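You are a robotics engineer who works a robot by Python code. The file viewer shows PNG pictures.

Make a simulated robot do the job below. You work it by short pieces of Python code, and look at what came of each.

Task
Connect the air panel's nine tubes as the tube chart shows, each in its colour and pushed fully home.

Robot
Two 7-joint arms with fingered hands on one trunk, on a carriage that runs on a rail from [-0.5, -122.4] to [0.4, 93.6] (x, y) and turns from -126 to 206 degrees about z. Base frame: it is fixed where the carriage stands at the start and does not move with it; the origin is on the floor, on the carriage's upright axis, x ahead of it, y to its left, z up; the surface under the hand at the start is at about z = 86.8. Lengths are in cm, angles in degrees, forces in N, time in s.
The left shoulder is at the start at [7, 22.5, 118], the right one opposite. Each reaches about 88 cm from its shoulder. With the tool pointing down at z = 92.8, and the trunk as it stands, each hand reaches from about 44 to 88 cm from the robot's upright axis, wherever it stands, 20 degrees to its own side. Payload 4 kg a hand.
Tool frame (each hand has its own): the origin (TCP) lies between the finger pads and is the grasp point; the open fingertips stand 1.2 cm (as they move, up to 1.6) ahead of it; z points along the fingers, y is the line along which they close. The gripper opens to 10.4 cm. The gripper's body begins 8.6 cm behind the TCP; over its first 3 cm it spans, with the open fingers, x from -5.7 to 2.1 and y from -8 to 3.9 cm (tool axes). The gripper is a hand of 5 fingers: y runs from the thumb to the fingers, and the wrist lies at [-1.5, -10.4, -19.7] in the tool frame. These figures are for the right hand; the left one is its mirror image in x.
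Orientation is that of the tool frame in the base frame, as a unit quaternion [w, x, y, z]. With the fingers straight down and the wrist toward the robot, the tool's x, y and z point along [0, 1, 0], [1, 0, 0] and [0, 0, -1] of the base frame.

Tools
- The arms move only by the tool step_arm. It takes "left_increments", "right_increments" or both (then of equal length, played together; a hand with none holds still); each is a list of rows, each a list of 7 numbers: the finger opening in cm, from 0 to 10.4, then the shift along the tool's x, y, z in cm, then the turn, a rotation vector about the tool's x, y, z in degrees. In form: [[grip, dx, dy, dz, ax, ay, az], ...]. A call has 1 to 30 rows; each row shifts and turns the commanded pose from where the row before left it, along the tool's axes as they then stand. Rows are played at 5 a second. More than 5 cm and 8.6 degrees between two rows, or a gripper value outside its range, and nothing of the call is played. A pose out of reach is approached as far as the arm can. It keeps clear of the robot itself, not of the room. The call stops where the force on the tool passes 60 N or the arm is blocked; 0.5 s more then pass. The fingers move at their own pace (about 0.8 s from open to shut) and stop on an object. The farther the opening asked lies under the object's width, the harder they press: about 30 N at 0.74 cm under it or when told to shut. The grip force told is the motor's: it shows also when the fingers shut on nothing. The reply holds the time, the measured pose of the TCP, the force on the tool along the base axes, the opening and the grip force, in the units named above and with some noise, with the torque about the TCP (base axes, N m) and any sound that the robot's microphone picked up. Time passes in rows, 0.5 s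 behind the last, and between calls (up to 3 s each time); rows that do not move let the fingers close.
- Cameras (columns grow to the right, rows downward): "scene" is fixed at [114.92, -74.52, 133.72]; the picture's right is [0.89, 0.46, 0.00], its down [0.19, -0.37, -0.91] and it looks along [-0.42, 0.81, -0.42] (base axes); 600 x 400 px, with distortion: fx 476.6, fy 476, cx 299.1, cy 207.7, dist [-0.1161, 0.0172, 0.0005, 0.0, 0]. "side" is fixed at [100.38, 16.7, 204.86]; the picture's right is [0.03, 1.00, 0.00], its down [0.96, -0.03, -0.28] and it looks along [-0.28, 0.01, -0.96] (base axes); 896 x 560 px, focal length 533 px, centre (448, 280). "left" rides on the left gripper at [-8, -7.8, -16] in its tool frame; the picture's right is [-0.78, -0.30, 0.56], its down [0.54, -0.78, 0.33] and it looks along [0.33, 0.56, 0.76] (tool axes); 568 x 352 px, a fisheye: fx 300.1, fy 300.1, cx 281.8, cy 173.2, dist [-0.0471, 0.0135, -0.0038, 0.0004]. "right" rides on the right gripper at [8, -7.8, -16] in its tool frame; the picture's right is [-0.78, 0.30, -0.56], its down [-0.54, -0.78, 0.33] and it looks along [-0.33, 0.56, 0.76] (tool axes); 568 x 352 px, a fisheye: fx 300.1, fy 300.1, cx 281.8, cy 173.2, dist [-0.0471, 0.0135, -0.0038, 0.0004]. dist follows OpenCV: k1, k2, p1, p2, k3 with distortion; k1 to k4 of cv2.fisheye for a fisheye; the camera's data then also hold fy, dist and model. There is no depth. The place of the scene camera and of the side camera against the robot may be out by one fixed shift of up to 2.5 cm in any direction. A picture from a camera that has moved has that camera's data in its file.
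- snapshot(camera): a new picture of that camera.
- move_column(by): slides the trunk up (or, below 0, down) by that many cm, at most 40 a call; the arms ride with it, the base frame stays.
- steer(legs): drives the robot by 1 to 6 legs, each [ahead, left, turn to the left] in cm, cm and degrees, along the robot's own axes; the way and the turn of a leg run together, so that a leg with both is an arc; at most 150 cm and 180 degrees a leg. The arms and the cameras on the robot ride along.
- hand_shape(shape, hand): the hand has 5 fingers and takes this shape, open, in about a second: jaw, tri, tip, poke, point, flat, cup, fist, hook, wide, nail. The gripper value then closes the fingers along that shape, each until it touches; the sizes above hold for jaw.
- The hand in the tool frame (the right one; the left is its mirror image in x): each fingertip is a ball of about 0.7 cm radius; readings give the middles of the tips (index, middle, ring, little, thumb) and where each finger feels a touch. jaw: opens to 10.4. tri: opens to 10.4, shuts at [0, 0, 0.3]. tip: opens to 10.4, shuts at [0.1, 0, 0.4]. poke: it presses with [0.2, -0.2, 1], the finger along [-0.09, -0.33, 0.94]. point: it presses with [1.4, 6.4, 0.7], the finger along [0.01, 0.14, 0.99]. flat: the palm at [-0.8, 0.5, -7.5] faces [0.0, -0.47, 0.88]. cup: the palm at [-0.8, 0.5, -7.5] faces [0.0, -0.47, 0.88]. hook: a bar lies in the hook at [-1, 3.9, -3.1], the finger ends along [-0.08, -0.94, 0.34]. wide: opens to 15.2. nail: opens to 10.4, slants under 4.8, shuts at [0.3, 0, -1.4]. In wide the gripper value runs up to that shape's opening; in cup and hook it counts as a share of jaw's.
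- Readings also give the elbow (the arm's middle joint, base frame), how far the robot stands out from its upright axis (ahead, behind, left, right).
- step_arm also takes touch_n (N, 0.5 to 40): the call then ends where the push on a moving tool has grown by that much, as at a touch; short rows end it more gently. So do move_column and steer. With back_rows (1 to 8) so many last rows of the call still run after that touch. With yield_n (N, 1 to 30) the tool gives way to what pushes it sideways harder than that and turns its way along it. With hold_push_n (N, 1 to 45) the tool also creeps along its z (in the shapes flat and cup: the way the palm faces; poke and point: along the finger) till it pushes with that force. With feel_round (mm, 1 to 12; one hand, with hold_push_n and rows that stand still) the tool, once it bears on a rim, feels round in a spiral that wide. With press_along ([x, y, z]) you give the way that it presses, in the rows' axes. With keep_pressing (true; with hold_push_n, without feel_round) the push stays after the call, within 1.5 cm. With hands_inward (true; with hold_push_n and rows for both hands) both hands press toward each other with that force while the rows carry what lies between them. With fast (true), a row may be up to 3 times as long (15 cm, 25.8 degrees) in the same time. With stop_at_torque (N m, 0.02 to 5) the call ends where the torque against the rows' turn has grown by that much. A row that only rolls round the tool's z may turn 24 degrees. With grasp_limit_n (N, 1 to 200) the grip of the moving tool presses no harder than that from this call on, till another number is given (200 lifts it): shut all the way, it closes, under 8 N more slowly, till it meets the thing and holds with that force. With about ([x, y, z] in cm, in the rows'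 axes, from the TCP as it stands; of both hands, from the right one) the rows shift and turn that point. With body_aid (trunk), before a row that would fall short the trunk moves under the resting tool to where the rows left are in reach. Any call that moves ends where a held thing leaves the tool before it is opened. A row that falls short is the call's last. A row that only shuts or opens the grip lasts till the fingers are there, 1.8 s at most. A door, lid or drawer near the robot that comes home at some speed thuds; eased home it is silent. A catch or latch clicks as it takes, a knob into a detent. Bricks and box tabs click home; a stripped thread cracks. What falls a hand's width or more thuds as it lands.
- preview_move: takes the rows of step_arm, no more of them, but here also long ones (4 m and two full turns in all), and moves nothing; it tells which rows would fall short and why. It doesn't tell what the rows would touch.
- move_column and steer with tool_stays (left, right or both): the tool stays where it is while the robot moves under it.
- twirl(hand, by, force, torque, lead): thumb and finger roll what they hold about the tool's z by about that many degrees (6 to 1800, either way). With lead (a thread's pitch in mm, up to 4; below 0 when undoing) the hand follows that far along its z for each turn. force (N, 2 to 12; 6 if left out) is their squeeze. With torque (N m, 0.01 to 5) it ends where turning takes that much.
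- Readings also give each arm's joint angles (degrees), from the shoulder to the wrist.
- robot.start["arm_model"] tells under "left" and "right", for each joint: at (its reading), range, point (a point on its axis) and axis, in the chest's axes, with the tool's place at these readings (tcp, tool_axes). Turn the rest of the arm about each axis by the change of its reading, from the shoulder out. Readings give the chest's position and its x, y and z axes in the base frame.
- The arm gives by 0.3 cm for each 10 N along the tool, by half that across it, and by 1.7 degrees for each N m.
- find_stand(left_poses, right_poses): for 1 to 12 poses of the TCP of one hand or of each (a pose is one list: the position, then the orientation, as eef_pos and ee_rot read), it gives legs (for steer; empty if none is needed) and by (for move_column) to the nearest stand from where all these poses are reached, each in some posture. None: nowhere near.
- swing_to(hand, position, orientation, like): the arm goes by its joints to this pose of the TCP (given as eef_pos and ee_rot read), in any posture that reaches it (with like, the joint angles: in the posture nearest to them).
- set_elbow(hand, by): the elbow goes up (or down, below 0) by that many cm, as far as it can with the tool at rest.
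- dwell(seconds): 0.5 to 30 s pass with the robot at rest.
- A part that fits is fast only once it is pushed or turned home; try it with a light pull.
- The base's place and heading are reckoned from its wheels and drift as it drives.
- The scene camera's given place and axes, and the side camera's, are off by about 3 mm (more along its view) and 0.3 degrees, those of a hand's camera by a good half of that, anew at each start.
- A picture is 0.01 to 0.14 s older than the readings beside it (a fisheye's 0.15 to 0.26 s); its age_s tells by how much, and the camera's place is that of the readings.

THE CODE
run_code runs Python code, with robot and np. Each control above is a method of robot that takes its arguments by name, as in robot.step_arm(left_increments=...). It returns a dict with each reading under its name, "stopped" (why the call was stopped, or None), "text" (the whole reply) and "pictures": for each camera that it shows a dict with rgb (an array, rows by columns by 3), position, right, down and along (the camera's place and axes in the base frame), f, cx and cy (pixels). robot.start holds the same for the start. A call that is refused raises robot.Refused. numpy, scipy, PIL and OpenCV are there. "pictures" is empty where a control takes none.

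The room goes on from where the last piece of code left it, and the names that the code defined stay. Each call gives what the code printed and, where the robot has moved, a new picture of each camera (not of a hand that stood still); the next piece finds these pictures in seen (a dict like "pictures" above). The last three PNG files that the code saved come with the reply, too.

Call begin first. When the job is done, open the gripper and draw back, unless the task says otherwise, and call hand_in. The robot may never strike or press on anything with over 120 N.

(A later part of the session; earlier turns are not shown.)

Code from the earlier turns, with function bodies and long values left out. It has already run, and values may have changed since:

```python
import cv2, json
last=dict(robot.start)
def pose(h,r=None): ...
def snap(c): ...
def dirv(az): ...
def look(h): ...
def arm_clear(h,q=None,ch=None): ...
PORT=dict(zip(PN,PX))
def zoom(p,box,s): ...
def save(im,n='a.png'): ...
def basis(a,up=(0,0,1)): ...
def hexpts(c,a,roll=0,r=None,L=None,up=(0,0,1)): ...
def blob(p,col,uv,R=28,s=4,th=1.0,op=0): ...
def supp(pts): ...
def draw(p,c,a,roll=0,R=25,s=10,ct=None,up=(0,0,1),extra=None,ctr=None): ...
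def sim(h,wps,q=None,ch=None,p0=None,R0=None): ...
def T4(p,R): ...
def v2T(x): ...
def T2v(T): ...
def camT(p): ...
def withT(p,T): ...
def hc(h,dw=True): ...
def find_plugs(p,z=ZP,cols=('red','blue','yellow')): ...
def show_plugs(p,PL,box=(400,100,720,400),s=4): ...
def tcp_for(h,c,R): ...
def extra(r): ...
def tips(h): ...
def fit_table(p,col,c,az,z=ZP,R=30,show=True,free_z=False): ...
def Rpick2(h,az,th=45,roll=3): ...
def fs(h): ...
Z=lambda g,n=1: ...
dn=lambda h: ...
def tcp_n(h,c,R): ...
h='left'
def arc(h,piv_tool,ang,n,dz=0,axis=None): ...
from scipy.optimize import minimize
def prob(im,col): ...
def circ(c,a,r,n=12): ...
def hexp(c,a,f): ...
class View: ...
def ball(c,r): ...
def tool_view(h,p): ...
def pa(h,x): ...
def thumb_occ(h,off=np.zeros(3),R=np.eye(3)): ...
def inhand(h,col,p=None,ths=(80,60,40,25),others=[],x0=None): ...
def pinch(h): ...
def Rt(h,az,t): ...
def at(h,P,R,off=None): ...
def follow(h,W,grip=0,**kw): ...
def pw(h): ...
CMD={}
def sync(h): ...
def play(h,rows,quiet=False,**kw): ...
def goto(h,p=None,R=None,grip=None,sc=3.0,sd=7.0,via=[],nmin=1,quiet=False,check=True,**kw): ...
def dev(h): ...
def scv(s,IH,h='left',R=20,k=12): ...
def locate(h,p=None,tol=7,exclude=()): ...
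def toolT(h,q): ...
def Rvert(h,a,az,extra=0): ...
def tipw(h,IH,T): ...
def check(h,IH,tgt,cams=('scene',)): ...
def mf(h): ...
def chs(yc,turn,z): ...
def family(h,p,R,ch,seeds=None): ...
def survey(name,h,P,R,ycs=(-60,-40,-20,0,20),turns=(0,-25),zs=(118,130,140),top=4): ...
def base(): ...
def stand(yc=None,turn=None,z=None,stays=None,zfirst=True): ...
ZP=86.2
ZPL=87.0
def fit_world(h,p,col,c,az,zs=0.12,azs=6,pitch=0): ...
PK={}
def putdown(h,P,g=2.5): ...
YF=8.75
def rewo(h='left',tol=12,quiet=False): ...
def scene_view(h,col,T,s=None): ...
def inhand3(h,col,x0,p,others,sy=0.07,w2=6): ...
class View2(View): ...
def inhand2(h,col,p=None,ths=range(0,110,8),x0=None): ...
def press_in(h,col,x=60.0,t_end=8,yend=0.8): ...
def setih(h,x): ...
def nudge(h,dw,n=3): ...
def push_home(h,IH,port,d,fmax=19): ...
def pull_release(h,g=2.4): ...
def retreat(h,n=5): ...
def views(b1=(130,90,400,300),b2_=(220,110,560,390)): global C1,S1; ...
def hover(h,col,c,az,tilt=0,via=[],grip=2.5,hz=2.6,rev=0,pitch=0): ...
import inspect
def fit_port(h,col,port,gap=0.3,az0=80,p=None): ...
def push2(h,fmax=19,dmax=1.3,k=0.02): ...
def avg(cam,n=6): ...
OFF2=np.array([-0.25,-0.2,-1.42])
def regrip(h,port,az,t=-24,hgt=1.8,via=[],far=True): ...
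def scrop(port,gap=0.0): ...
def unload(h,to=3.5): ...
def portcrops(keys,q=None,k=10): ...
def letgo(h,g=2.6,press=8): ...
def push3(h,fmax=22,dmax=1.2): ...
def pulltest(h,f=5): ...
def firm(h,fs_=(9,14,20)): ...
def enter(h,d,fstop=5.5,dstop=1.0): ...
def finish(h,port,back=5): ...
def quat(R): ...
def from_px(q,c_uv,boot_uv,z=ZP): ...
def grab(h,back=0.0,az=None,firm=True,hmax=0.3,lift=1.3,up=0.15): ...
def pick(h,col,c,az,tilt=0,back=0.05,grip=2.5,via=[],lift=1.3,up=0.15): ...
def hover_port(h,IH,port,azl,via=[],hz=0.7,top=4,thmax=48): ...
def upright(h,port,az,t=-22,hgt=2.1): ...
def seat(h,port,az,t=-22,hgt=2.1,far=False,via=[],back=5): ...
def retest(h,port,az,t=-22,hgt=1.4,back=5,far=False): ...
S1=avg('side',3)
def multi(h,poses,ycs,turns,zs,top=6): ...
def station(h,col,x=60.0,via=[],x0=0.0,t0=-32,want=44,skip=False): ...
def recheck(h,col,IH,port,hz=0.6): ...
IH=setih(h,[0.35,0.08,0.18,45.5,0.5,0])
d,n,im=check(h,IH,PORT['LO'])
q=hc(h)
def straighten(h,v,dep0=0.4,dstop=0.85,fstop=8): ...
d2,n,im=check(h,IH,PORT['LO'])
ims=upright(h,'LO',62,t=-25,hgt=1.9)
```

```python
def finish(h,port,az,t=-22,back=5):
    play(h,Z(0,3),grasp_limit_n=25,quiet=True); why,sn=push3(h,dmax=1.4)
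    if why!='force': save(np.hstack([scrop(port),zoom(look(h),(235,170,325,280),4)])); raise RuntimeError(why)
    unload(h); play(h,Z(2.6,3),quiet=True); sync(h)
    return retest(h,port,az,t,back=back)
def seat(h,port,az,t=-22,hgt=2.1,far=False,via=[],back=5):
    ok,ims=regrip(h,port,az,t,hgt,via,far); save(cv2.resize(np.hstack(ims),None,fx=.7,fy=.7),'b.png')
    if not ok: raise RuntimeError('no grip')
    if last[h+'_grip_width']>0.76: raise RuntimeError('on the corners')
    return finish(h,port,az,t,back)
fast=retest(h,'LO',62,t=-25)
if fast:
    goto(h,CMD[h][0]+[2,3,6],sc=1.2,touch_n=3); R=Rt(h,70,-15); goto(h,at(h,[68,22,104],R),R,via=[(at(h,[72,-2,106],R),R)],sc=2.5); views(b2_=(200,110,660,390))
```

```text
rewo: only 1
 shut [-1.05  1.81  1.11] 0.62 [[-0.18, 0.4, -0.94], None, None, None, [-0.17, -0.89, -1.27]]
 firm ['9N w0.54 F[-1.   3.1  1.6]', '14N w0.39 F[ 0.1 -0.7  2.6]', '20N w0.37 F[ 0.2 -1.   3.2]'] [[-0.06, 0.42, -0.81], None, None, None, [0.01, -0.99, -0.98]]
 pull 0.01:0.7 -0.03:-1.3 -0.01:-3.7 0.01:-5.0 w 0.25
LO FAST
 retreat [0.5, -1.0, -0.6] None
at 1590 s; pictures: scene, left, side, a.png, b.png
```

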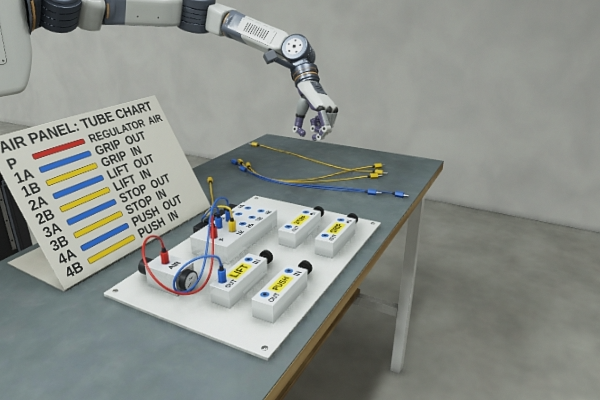

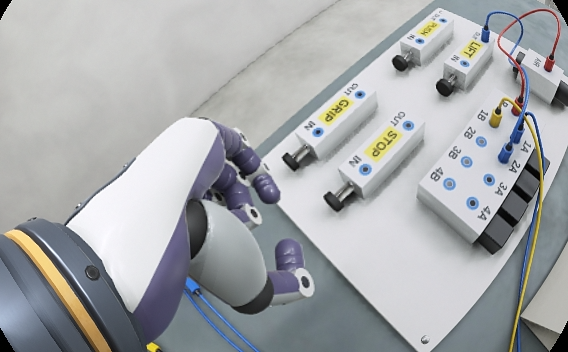

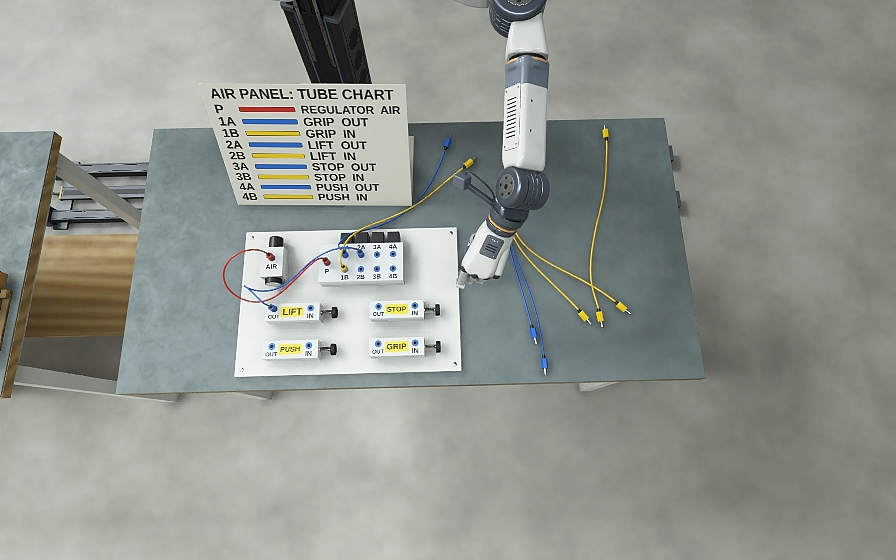

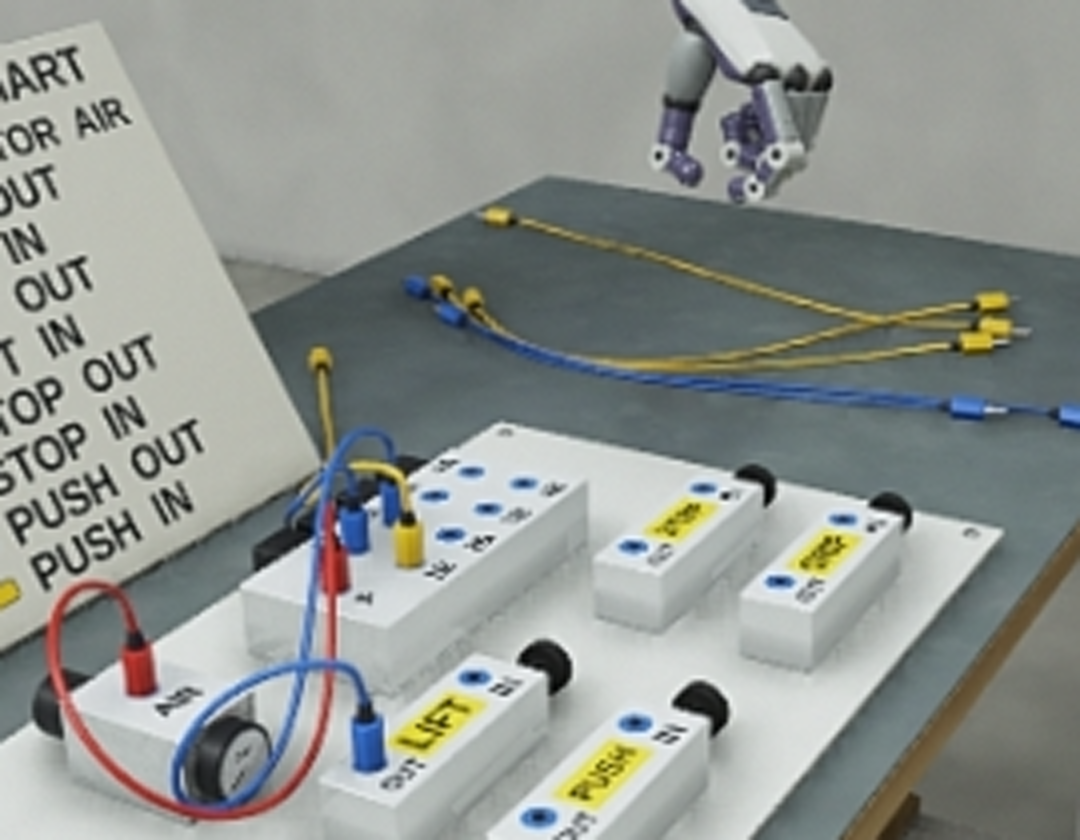

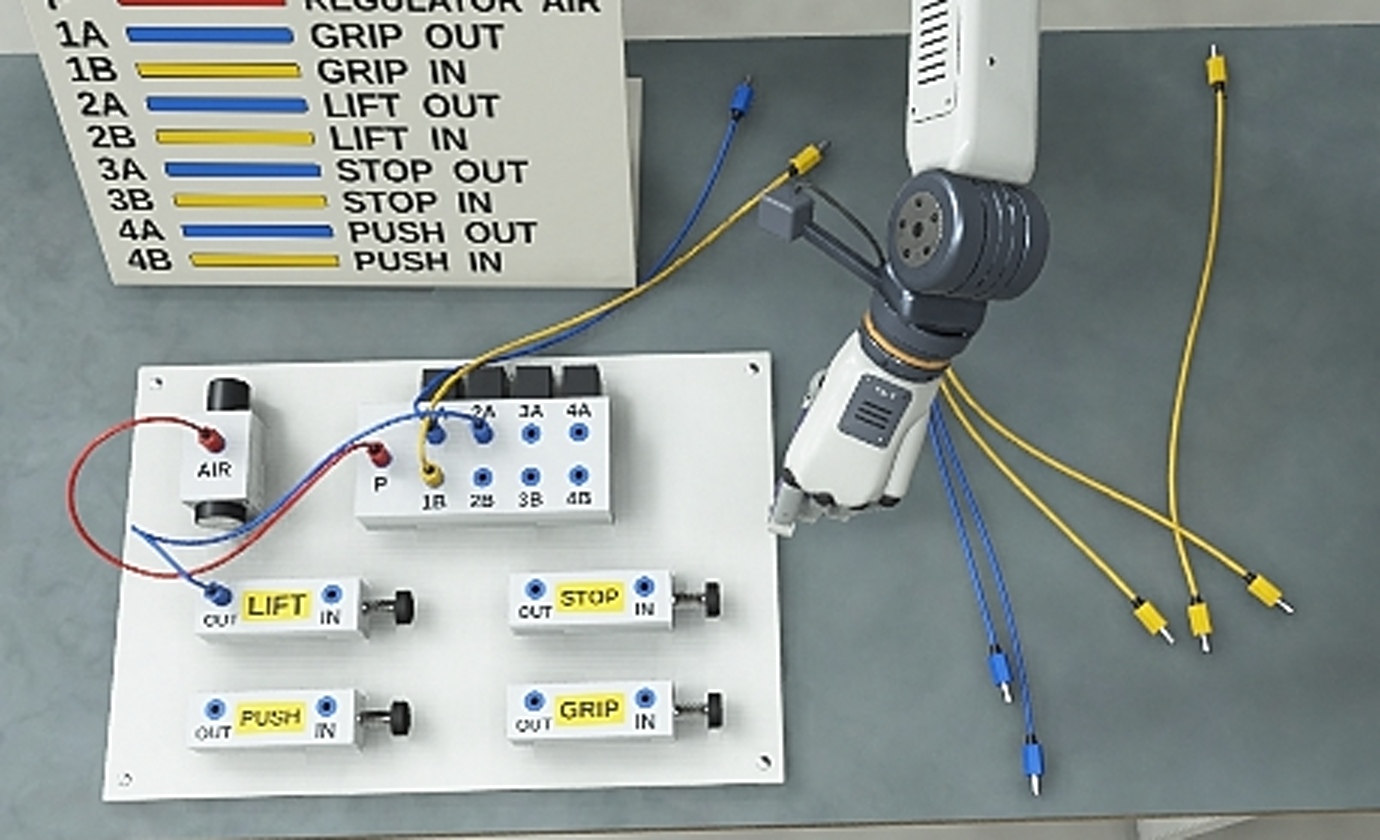

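```python
def plugs(col,near,r=4):
    pl=[p_ for p_ in find_plugs(S1,cols=(col,)) if np.linalg.norm(p_['c'][:2]-near)<r]
    for p_ in pl: print(p_)
    return pl
pl=plugs('yellow',[75,53],9)
res=multi(h,[([75.2,49.2,86.3],Rt(h,38,0))],(10,20,30),(-25,-35),(112,118,124),top=8)
```

```text
{'col': 'yellow', 'c': array([73.69, 58.27, 86.25]), 'az': 50, 'q': np.float64(1.2), 'A': 69}
{'col': 'yellow', 'c': array([75.47, 49.38, 86.25]), 'az': -88, 'q': np.float64(1.2), 'A': 68}
{'col': 'yellow', 'c': array([75.75, 53.12, 86.25]), 'az': 90, 'q': np.float64(1.5), 'A': 70}
   (65, 30, -35, 124, [(65, 31.9)])
   (61, 30, -25, 118, [(61, 34.4)])
   (61, 30, -35, 112, [(61, 30.3)])
   (61, 30, -35, 118, [(61, 30.6)])
   (60, 30, -25, 112, [(60, 34.1)])
   (60, 30, -25, 124, [(60, 35.6)])
   (56, 20, -25, 118, [(56, 25.6)])
   (55, 20, -35, 118, [(55, 21.6)])
at 1590 s; pictures: none, as the robot has not moved
```

```python
R=Rt(h,55,0); goto(h,at(h,[68,22,103],R),R)
stand(20,-25,121,stays='left'); print(last['left_joint angles']); rewo(h)
IH=pick(h,'yellow',[75.47,49.38],36,back=0.15,up=0.2,grip=2.2); print(last['left_joint angles'])
```

```text
stand [  0.    19.86 -25.  ] [ -0.    19.64 120.94] clear (23.8, 22.0) (29.3, 37.7) elbow [44.01, 55.31, 114.91]
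[67.4, 59.9, -58.8, 100.6, 64.4, -69.7, 27.3]
rewo n 9 e 0.06 d [ 0.09 -0.03 -0.09] dev [ 0.01  0.01 -0.01] WO [ 0.03  0.18 -0.46]
{'err': 0.0, 'lim': 45, 'chart': 25.5, 'table': 12.3, 'q': array([ 48.,  67., -54.,  52., 113., -56., -61.])}
plug [75.54 49.47 86.17] 37.4 roll -22 shift [ 0.07  0.09 -0.03] [ 0.16 -0.19 -0.04]
pressed [75.22 49.54 86.29] both
shut up 0.25 0.78 [[-0.25, 0.46, -1.13], None, None, None, [-0.25, -0.82, -1.09]]
 w [0.55, 0.49, 0.42] [[-0.24, 0.37, -0.95], None, None, None, [-0.1, -0.89, -0.89]]
 inhand [  0.11  -0.28   0.03 105.22  -3.65  25.03]
[47.9, 69.5, -52.9, 56.2, 110.8, -55.9, -56.7]
at 1626 s; pictures: scene, right, left, side, a.png
```

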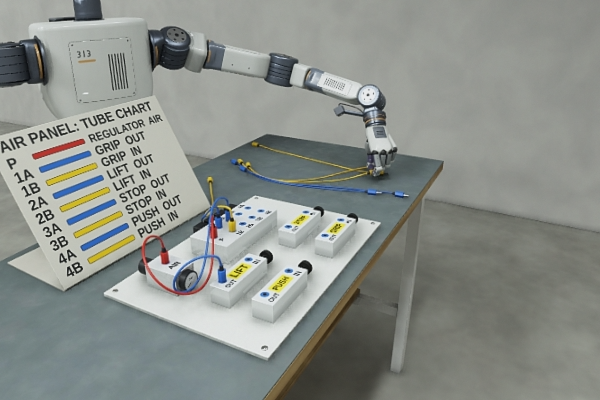

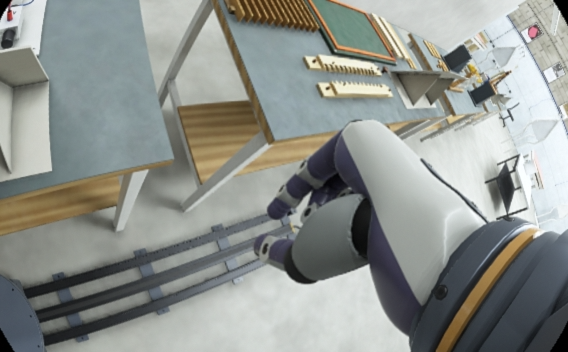

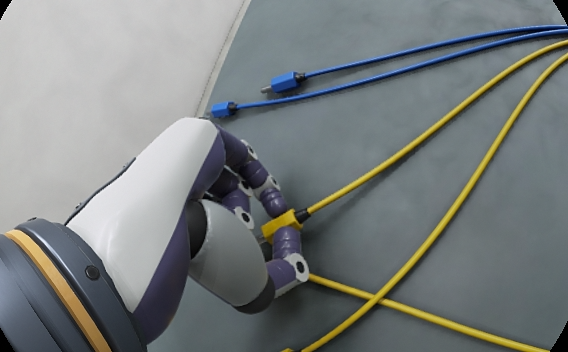

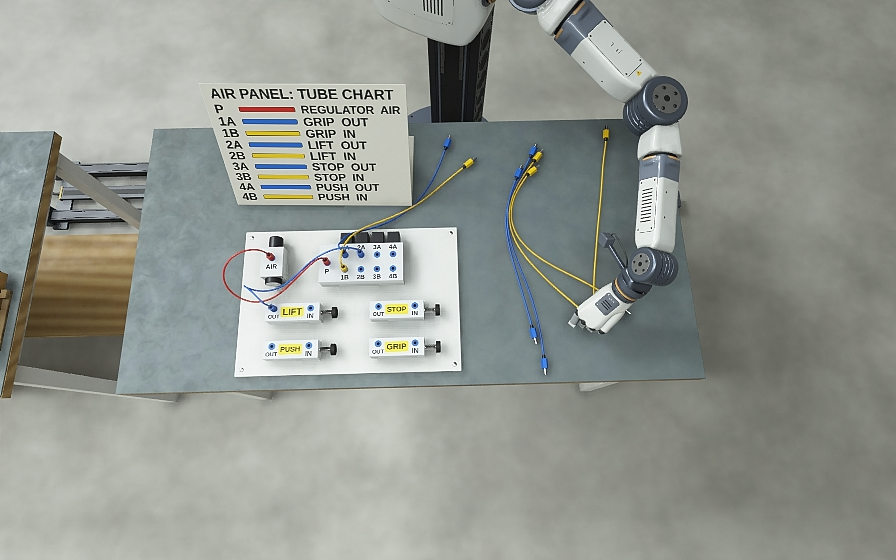

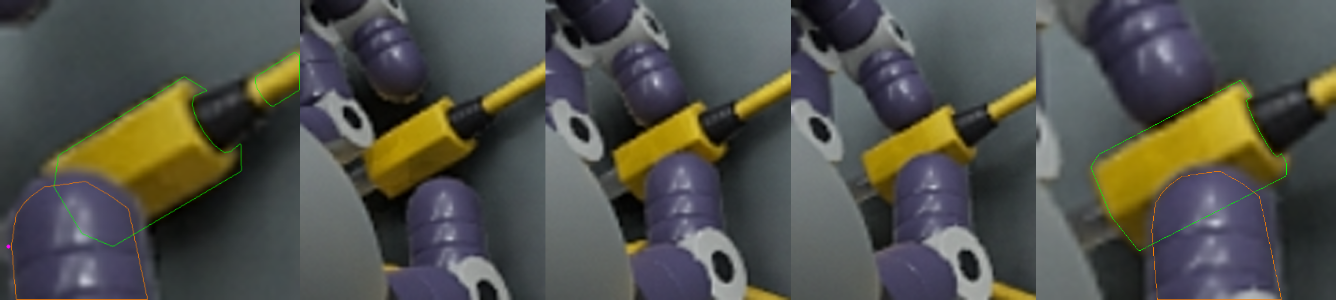

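```python
R=Rt(h,55,-8); goto(h,at(h,[68,33,94],R),R,via=[(CMD[h][0]+[-1,-1,5],CMD[h][1])],sc=1.5,sd=4)
stand(6,-25,124,stays='left'); print(pw(h),last[h+'_grip_width'],last.get(h+'_touch'),last['left_joint angles']); rewo(h)
IH=station(h,'yellow',via=[(at(h,[63,19,94],Rt(h,88,-20)),Rt(h,88,-20))],x0=IH['x'][0])
```

```text
stand [  0.18   5.84 -25.3 ] [  0.16   5.95 124.03] clear (17.0, 19.2) (30.3, 40.0) elbow [33.22, 52.48, 121.99]
[67.84 33.12 93.59] 0.42 [[-0.07, 0.38, -0.86], None, None, None, [-0.2, -0.93, -0.9]] [40.0, 86.6, -57.8, 85.8, 109.4, -38.3, -21.0]
rewo n 4 e 0.02 d [-0.02 -0.17  0.06] dev [ 0.   -0.02  0.  ] WO [ 0.01  0.01 -0.4 ]
rewo n 10 e 0.08 d [-0.11  0.01  0.07] dev [-0.04  0.1   0.04] WO [-0.1   0.02 -0.33]
  arc [59.92 10.09 89.61] [0.19, 2.46, -0.1] 0.47 [ 0.44 -0.5   0.17 65.88  6.02 17.13]
  t-15 [59.51 10.   89.4 ] [0.83, 3.27, 1.19] 0.51 [ 0.49 -0.38  0.15 50.37  2.28 -2.74]
  t-7 [59.47 10.05 89.23] [0.84, 1.96, 0.79] 0.55 [ 0.47 -0.44  0.14 36.29  5.77  2.41]
  t2 [59.51  9.99 89.32] [-0.17, 2.06, 1.2] 0.61 [  1.98   0.03   0.02  11.45  -8.46 -10.11]
 inhand [ 2.19 -0.15  0.12 14.82 12.79 -4.98] [0.66 0.95 3.19] 0.42 [[-0.6, 0.56, -0.68], None, None, None, [-0.73, -0.82, -0.83]]
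at 1656 s; pictures: scene, right, left, side, b.png
```

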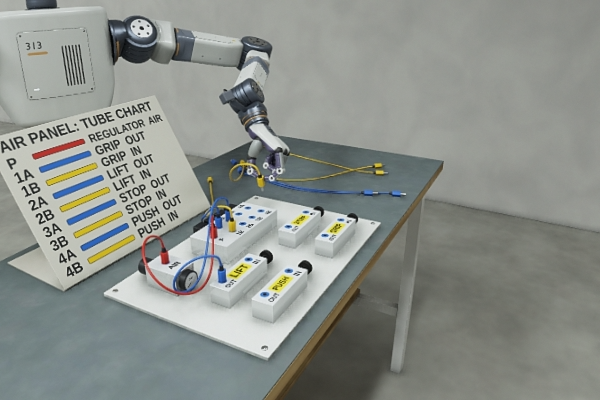

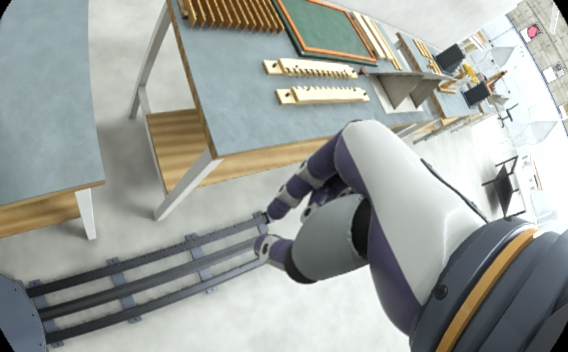

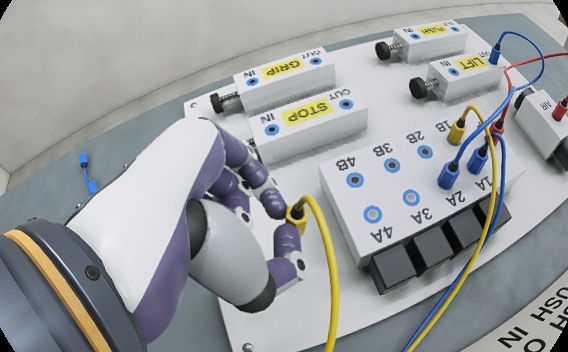

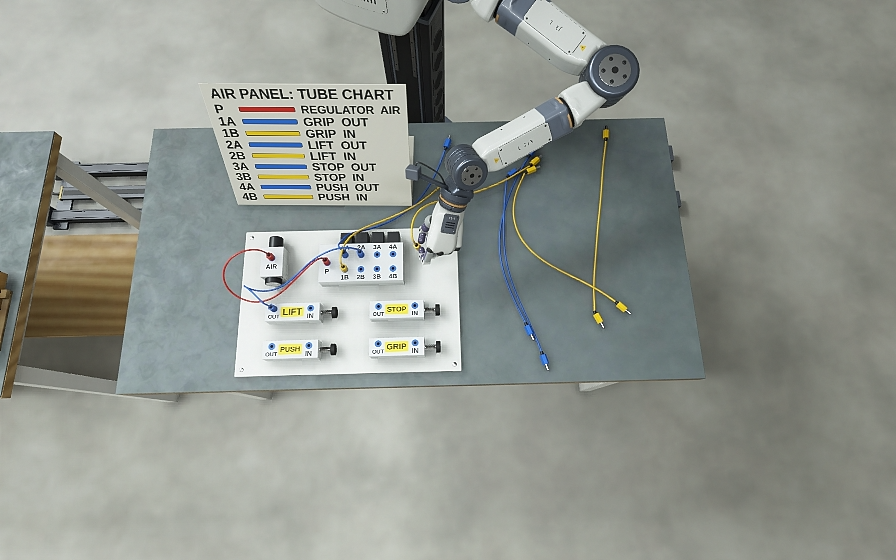

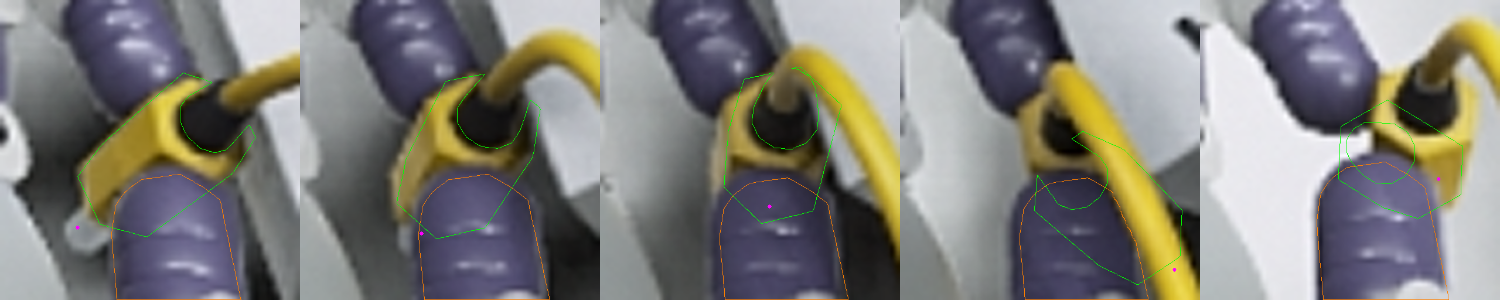

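```python
play(h,Z(0,1),grasp_limit_n=10,quiet=True)
R=Rt(h,90,-25); x=60.0
goto(h,at(h,[x,YF+2.6,89.75],R),R,sc=0.8,touch_n=2); ims=[zoom(look(h),(245,185,325,265),4)]; print(last[h+'_grip_width'],last.get(h+'_touch'))
goto(h,at(h,[x,YF+1.6,89.75],R),R,sc=0.4); play(h,Z(0,2),grasp_limit_n=4,quiet=True)
for yy in(1.3,1.05,0.8):
    r=goto(h,at(h,[x,YF+yy,89.75],R),R,sc=0.12,touch_n=5,quiet=True); F=mf(h); print(yy,pw(h),F,last[h+'_grip_width'],last.get(h+'_touch')); ims.append(zoom(snap(h),(245,185,325,265),4))
save(np.hstack(ims))
```

```text
0.48 [[-0.51, 0.37, -0.74], None, None, None, [-0.72, -0.89, -0.77]]
1.3 [59.81 10.42 89.82] [0.1  7.04 0.85] 0.54 [[-0.54, 0.51, -0.84], None, None, None, [-0.69, -0.74, -0.97]]
1.05 [59.82 10.15 89.69] [1.92 7.26 1.07] 0.5 [[-0.39, 0.61, -0.75], None, None, None, [-0.52, -0.83, -0.7]]
0.8 [59.67  9.97 89.77] [0.56 9.51 2.28] 0.52 [[-0.26, 0.63, -0.84], None, None, None, [-0.23, -0.93, -0.69]]
at 1667 s; pictures: scene, left, side, a.png
```

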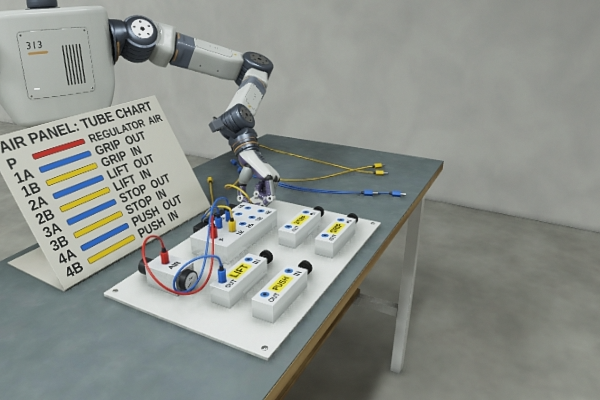

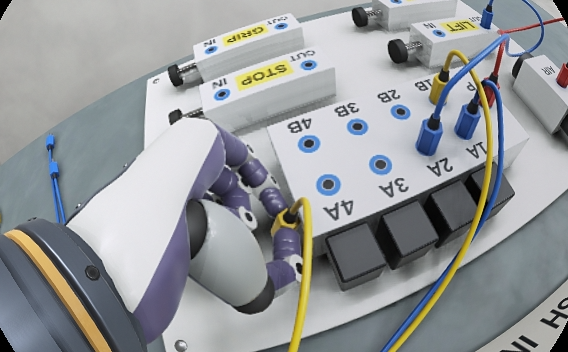

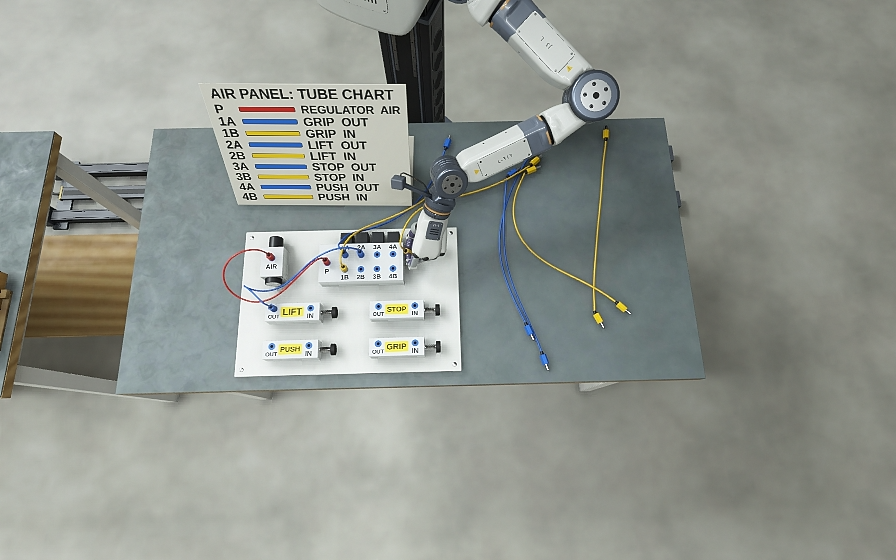

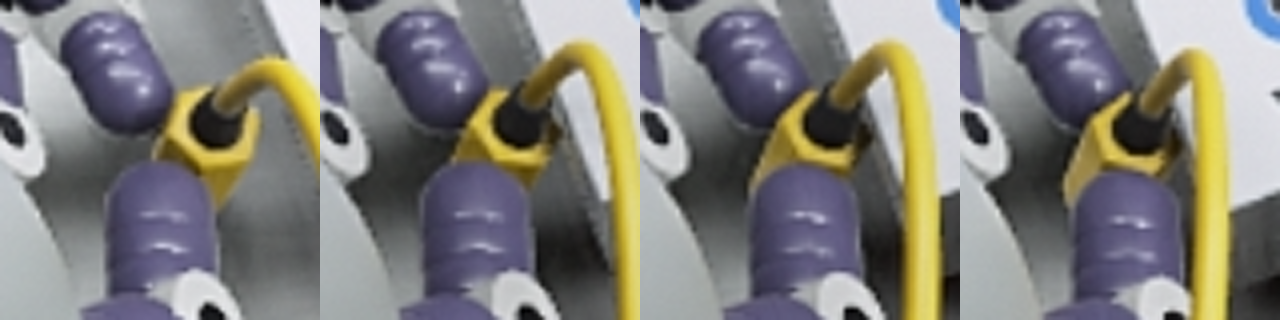

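```python
F,_=nudge(h,[0,0.3,0]); print(F); play(h,Z(0,3),grasp_limit_n=8,quiet=True); goto(h,CMD[h][0]+[0,0.8,0.3],sc=0.4); play(h,Z(0,3),grasp_limit_n=12,quiet=True)
print(last[h+'_grip_width'],last.get(h+'_touch'))
goto(h,CMD[h][0]+[0,1,3.5],sc=0.8)
def inhand3(h,col):
    p=look(h); tv=tool_view(h,p); m=pinch(h); v=View2(tv,col,m,occ=[thumb_occ(h)])
    def f(x): return v.cost(*pa(h,x))+1.5*(((x[2]-0.15)/0.07)**2+(x[4]/2.5)**2+(x[1]/0.5)**2+((x[0]-0.3)/0.3)**2+(x[5]/12)**2)
    g=sorted([(f([d,n,0.15,th,0,0]),d,n,th) for th in range(16,80,8) for d in(0,.4,.8) for n in(-.9,-.6,-.3,0,.25)]); _,d,n,th=g[0]; x=np.array([d,n,0.15,th,0,0.])
    for it in range(2): x=minimize(f,x,method='Nelder-Mead',options=dict(initial_simplex=np.vstack([x,x+np.diag([.2,.12,.06,6,3,10])]),xatol=.02,fatol=.05,maxfev=350)).x
    I=setih(h,x); I['img']=v.show(*pa(h,x)); return I
IH=inhand3(h,'yellow'); print(IH['x'],last[h+'_grip_width'],last.get(h+'_touch')); save(np.hstack([IH['img'],scv(avg('scene',3),IH,R=16,k=16)]))
```

```text
[1.69 6.03 2.29]
0.53 [[-0.38, 0.53, -0.75], None, None, None, [-0.38, -1.02, -0.65]]
[ 0.75 -0.78  0.22 54.51  4.81 14.38] 0.52 [[-0.48, 0.53, -0.67], None, None, None, [-0.46, -0.98, -0.74]]
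at 1672 s; pictures: scene, left, side, a.png
```

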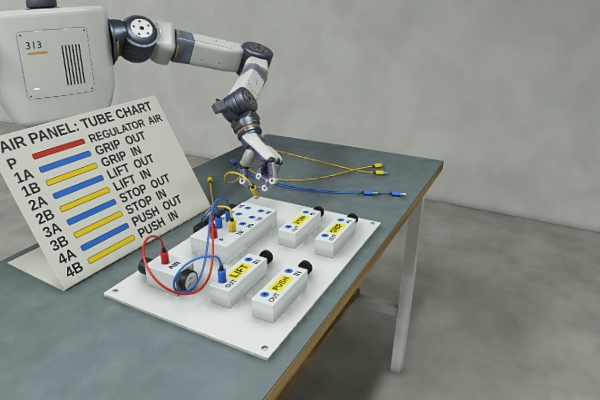

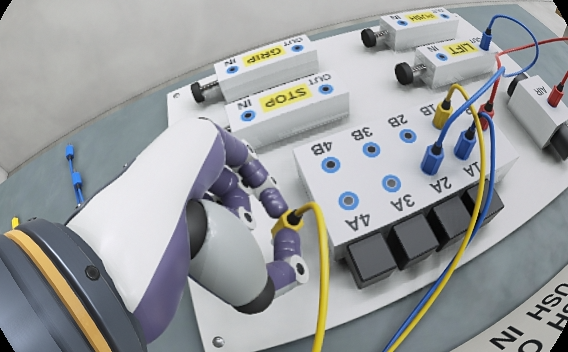

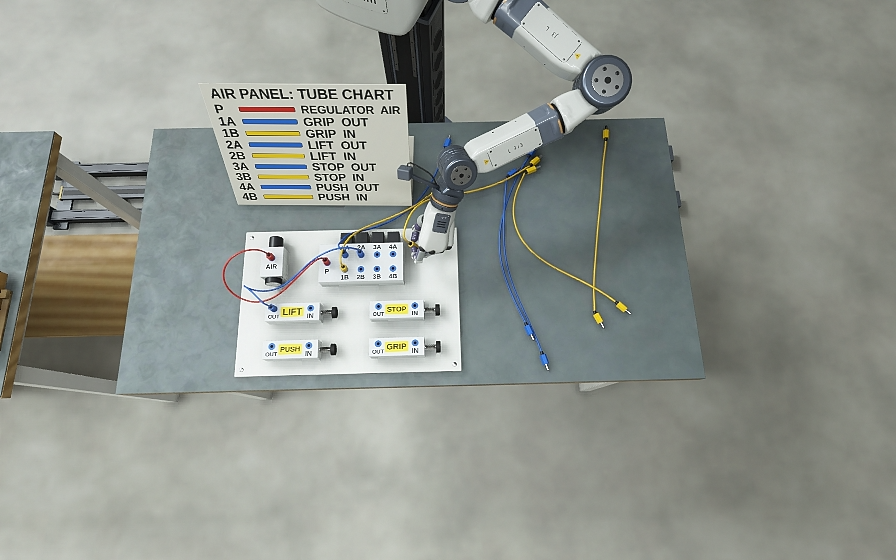

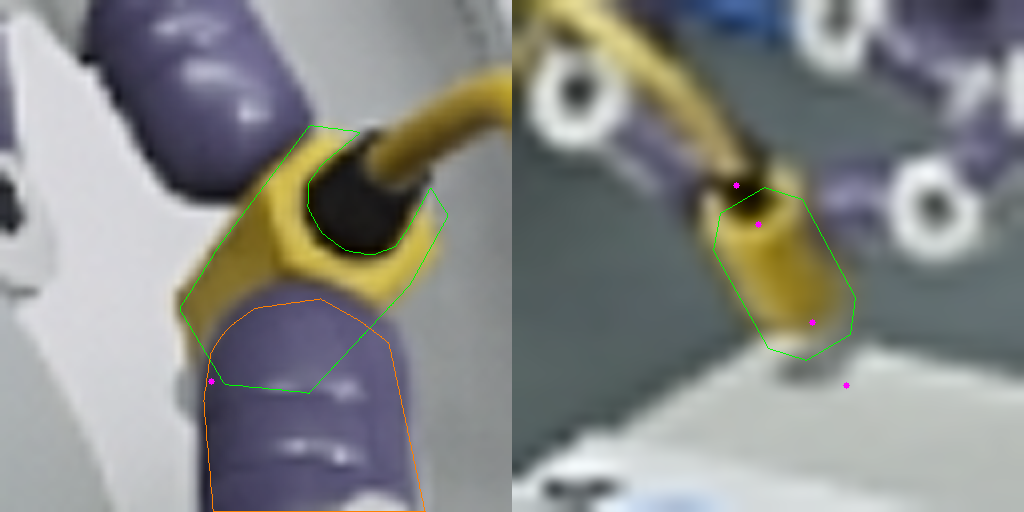

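```python
R=Rt(h,80,0); goto(h,at(h,[61.5,16.5,91.5],R),R,sc=0.8,sd=4); play(h,Z(0,2),grasp_limit_n=5,quiet=True)
goto(h,at(h,[61.5,16.2,89.7],R),R,sc=0.4); r=goto(h,at(h,[61.4,15.4,87.9],R),R,via=[(at(h,[61.45,15.6,88.7],R),R)],sc=0.25,touch_n=4); print(pw(h),mf(h))
play(h,Z(2.8,3),quiet=True); sync(h); goto(h,CMD[h][0]+[0,0,4],sc=1); q=rewo(h); save(zoom(q,(220,170,360,290),5))
```

```text
>> ['stopped in row 8 (left hand): the held thing left the tool; the commanded pose is now the measured one']
Traceback (most recent call last):
  File "code152", line 2, in <module>
    goto(h,at(h,[61.5,16.2,89.7],R),R,sc=0.4); r=goto(h,at(h,[61.4,15.4,87.9],R),R,via=[(at(h,[61.45,15.6,88.7],R),R)],sc=0.25,touch_n=4); print(pw(h),mf(h))
                                                 ~~~~^^^^^^^^^^^^^^^^^^^^^^^^^^^^^^^^^^^^^^^^^^^^^^^^^^^^^^^^^^^^^^^^^^^^^^^^^^^^^^^^^^^^
  File "code46", line 22, in goto
    if r['stopped'] and 'left the tool' in r['stopped']: raise RuntimeError('lost the held thing')
                                                         ^^^^^^^^^^^^^^^^^^^^^^^^^^^^^^^^^^^^^^^^^
RuntimeError: lost the held thing
at 1678 s; pictures: scene, left, side
```

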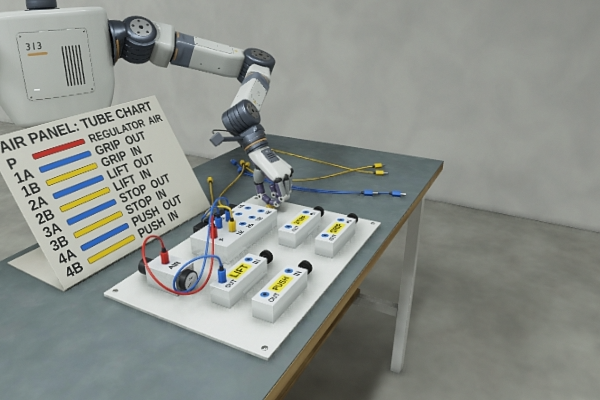

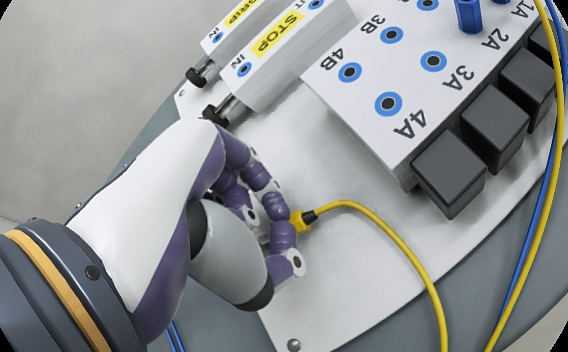

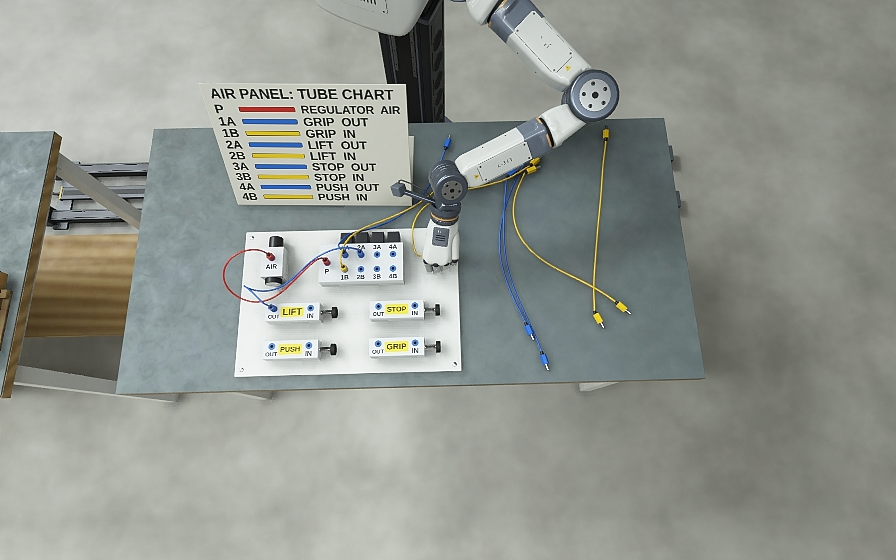

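```python
goto(h,CMD[h][0]+[0,0,1.5],sc=1); play(h,Z(2.5,3),quiet=True); goto(h,CMD[h][0]+[0,0,1.0],sc=1); q=rewo(h); save(zoom(q,(220,170,360,290),5))
```

```text
rewo n 8 e 0.08 d [ 0.07  0.23 -0.03] dev [0.09 0.   0.21] WO [-0.03  0.25 -0.36]
at 1682 s; pictures: scene, left, side, a.png
```

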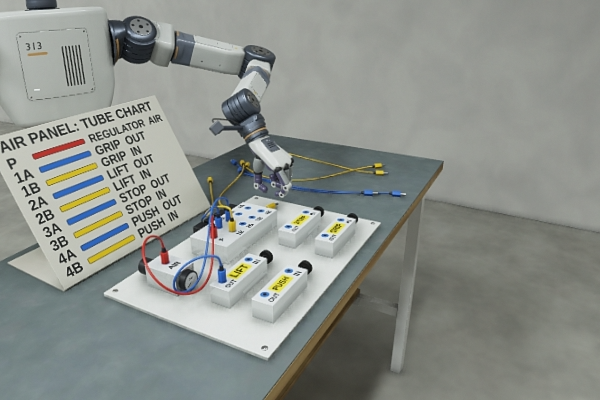

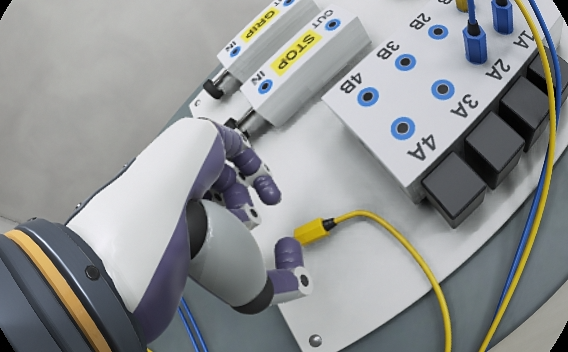

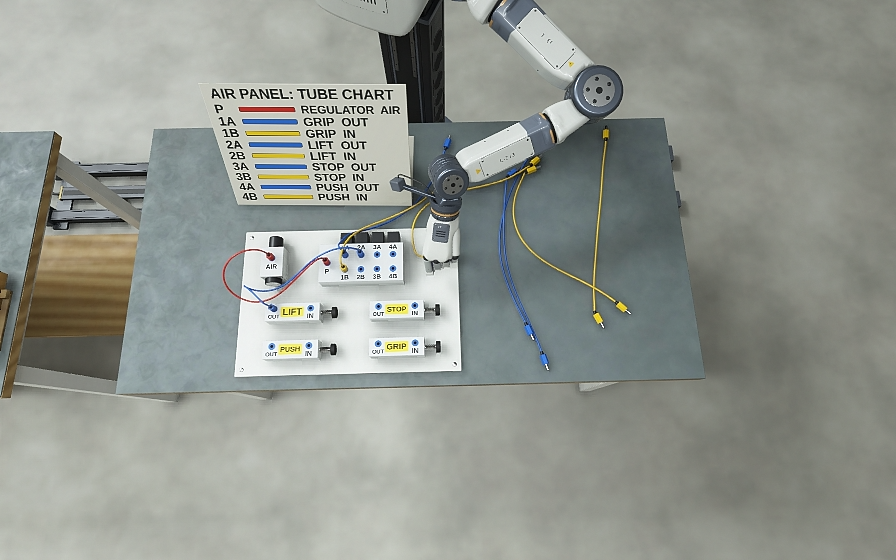

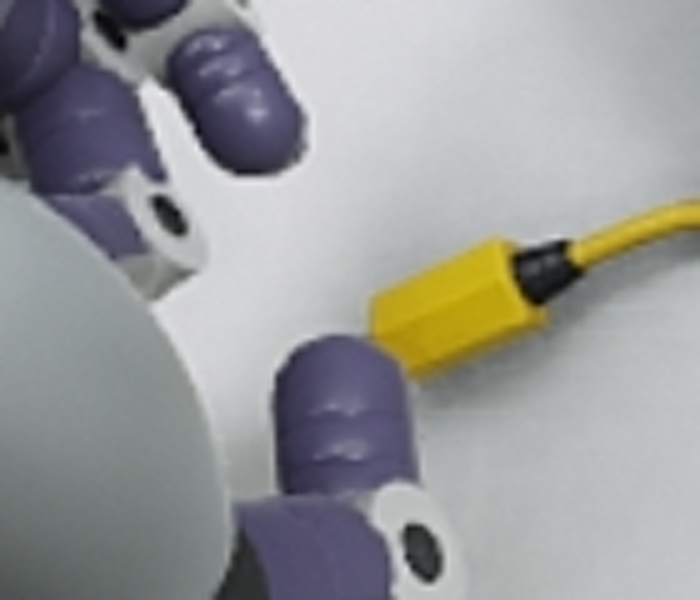

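```python
def pick2(h,col,c,az,up=0.12,tries=3,**kw):
    c=np.r_[c[:2],c[2] if len(c)>2 else ZP]; kw.setdefault('back',0.15)
    for k in range(tries):
        I=pick(h,col,c,az,up=up,**kw); t=last.get(h+'_touch'); w=last[h+'_grip_width']
        if not t or t[0] is None or t[4] is None or w<0.3: raise RuntimeError('no hold')
        cz=(t[0][2]+t[4][2])/2; n=I['x'][1]; print(' quality cz',round(cz,2),'n',round(n,2),'w',w)
        if cz<-1.1 and n<0.13: return I
        if k==tries-1: raise RuntimeError('poor hold')
        up=max(0,up-0.12) if cz>=-1.1 else up+0.1
        az=PK['az']; c=np.r_[pw(h)[:2]+dirv(az)[:2]*I['x'][0],c[2]]; putdown(h,np.r_[pw(h)[:2],c[2]+0.15],g=kw.get('grip',2.5)); kw['via']=[]
c,az=from_px(q,(220+460/5,170+308/5),(220+545/5,170+270/5),ZPL); print(c,az)
IH=pick2(h,'yellow',c,az,up=0.1)
```

```text
[61.35 15.63 87.  ] 73.66731242224479
{'err': 0.0, 'lim': 27, 'chart': 9.5, 'table': 12.9, 'q': array([ 41.,  70., -65., 112.,  33., -55.,  65.])}
plug [61.44 15.73 87.01] 72.4 roll -8 shift [0.09 0.1  0.01] [-0.07  0.09 -0.12]
pressed [61.39 15.69 87.2 ] [[-0.61, 1.59, -0.65], None, None, None, None]
shut up 0.06 0.9 [[-0.51, 0.9, -1.14], None, None, None, [-0.35, -0.65, -1.48]]
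 w [0.77, 0.69, 0.65] [[-0.54, 0.57, -1.35], None, None, None, [-0.18, -0.83, -1.53]]
 inhand [  0.24  -0.03   0.2  102.04  -1.86 -12.  ]
 quality cz -1.45 n -0.03 w 0.63
at 1697 s; pictures: scene, left, side, a.png
```

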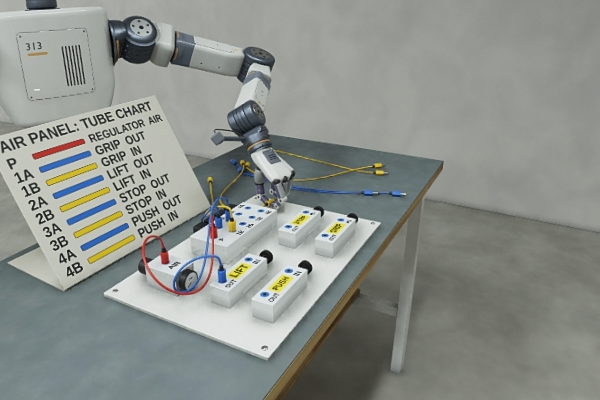

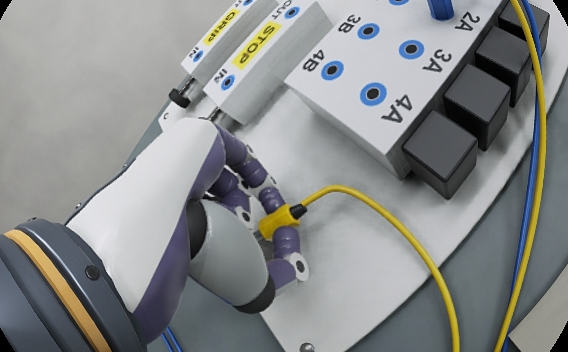

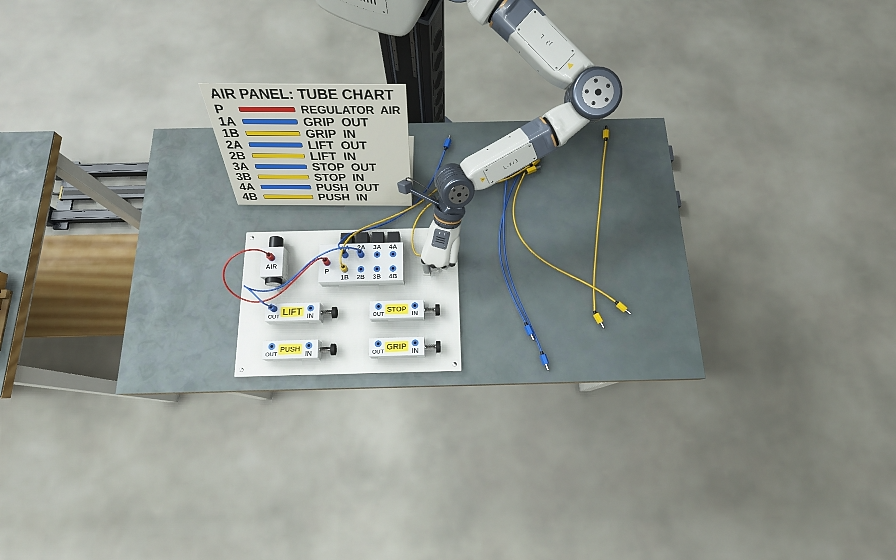

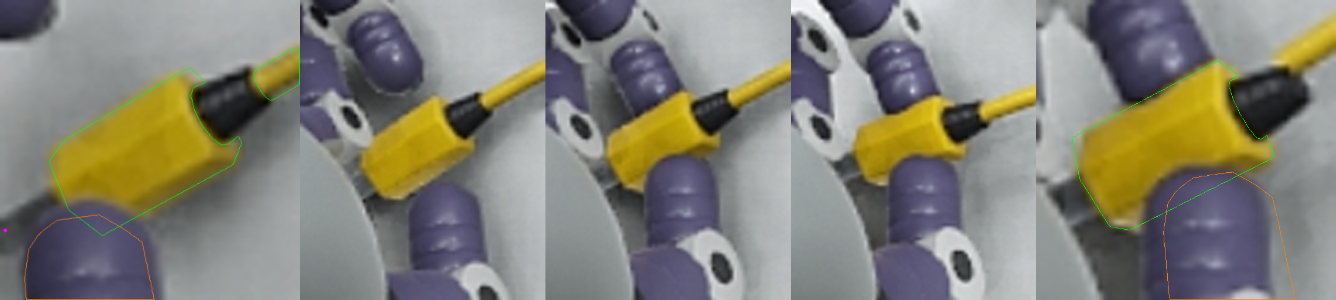

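```python
src=inspect.getsource(station).replace("(I['x'][3]<want and I['x'][1]>-0.15)","I['x'][3]<want")
import linecache
def redefine(src,name):
    fn='<%s_%d>'%(name,len(linecache.cache)); linecache.cache[fn]=(len(src),None,src.splitlines(True),fn); exec(compile(src,fn,'exec'),globals())
redefine(src,'station')
IH=station(h,'yellow',via=[(CMD[h][0]+[0,0,4],CMD[h][1])],x0=IH['x'][0])
```

```text
rewo n 8 e 0.06 d [-0.03 -0.08 -0.01] dev [-0.16 -0.08 -0.24] WO [-0.06  0.17 -0.37]
  arc [59.91 10.18 89.72] [-0.17, 2.44, 1.5] 0.78 [ 0.07 -0.01  0.2  81.31 -0.15  8.33]
  t-15 [59.94 10.16 89.66] [0.9, 1.72, 1.4] 0.77 [ 0.27  0.04  0.18 60.63 -1.57  4.49]
  t-7 [59.8  10.05 89.56] [-0.07, 2.91, 1.09] 0.79 [ 0.24  0.09  0.2  50.66 -0.75 -1.65]
  t2 [59.94  9.91 89.46] [-1.17, 2.44, 1.85] 0.79 [ 0.22  0.18  0.17 43.23 -0.33  1.91]
 inhand [ 0.26  0.14  0.21 47.86 -2.42  0.42] [1.86 0.02 0.39] 0.61 [[-0.35, 0.49, -1.27], None, None, None, [-0.3, -0.78, -1.52]]
at 1716 s; pictures: scene, left, side, b.png
```

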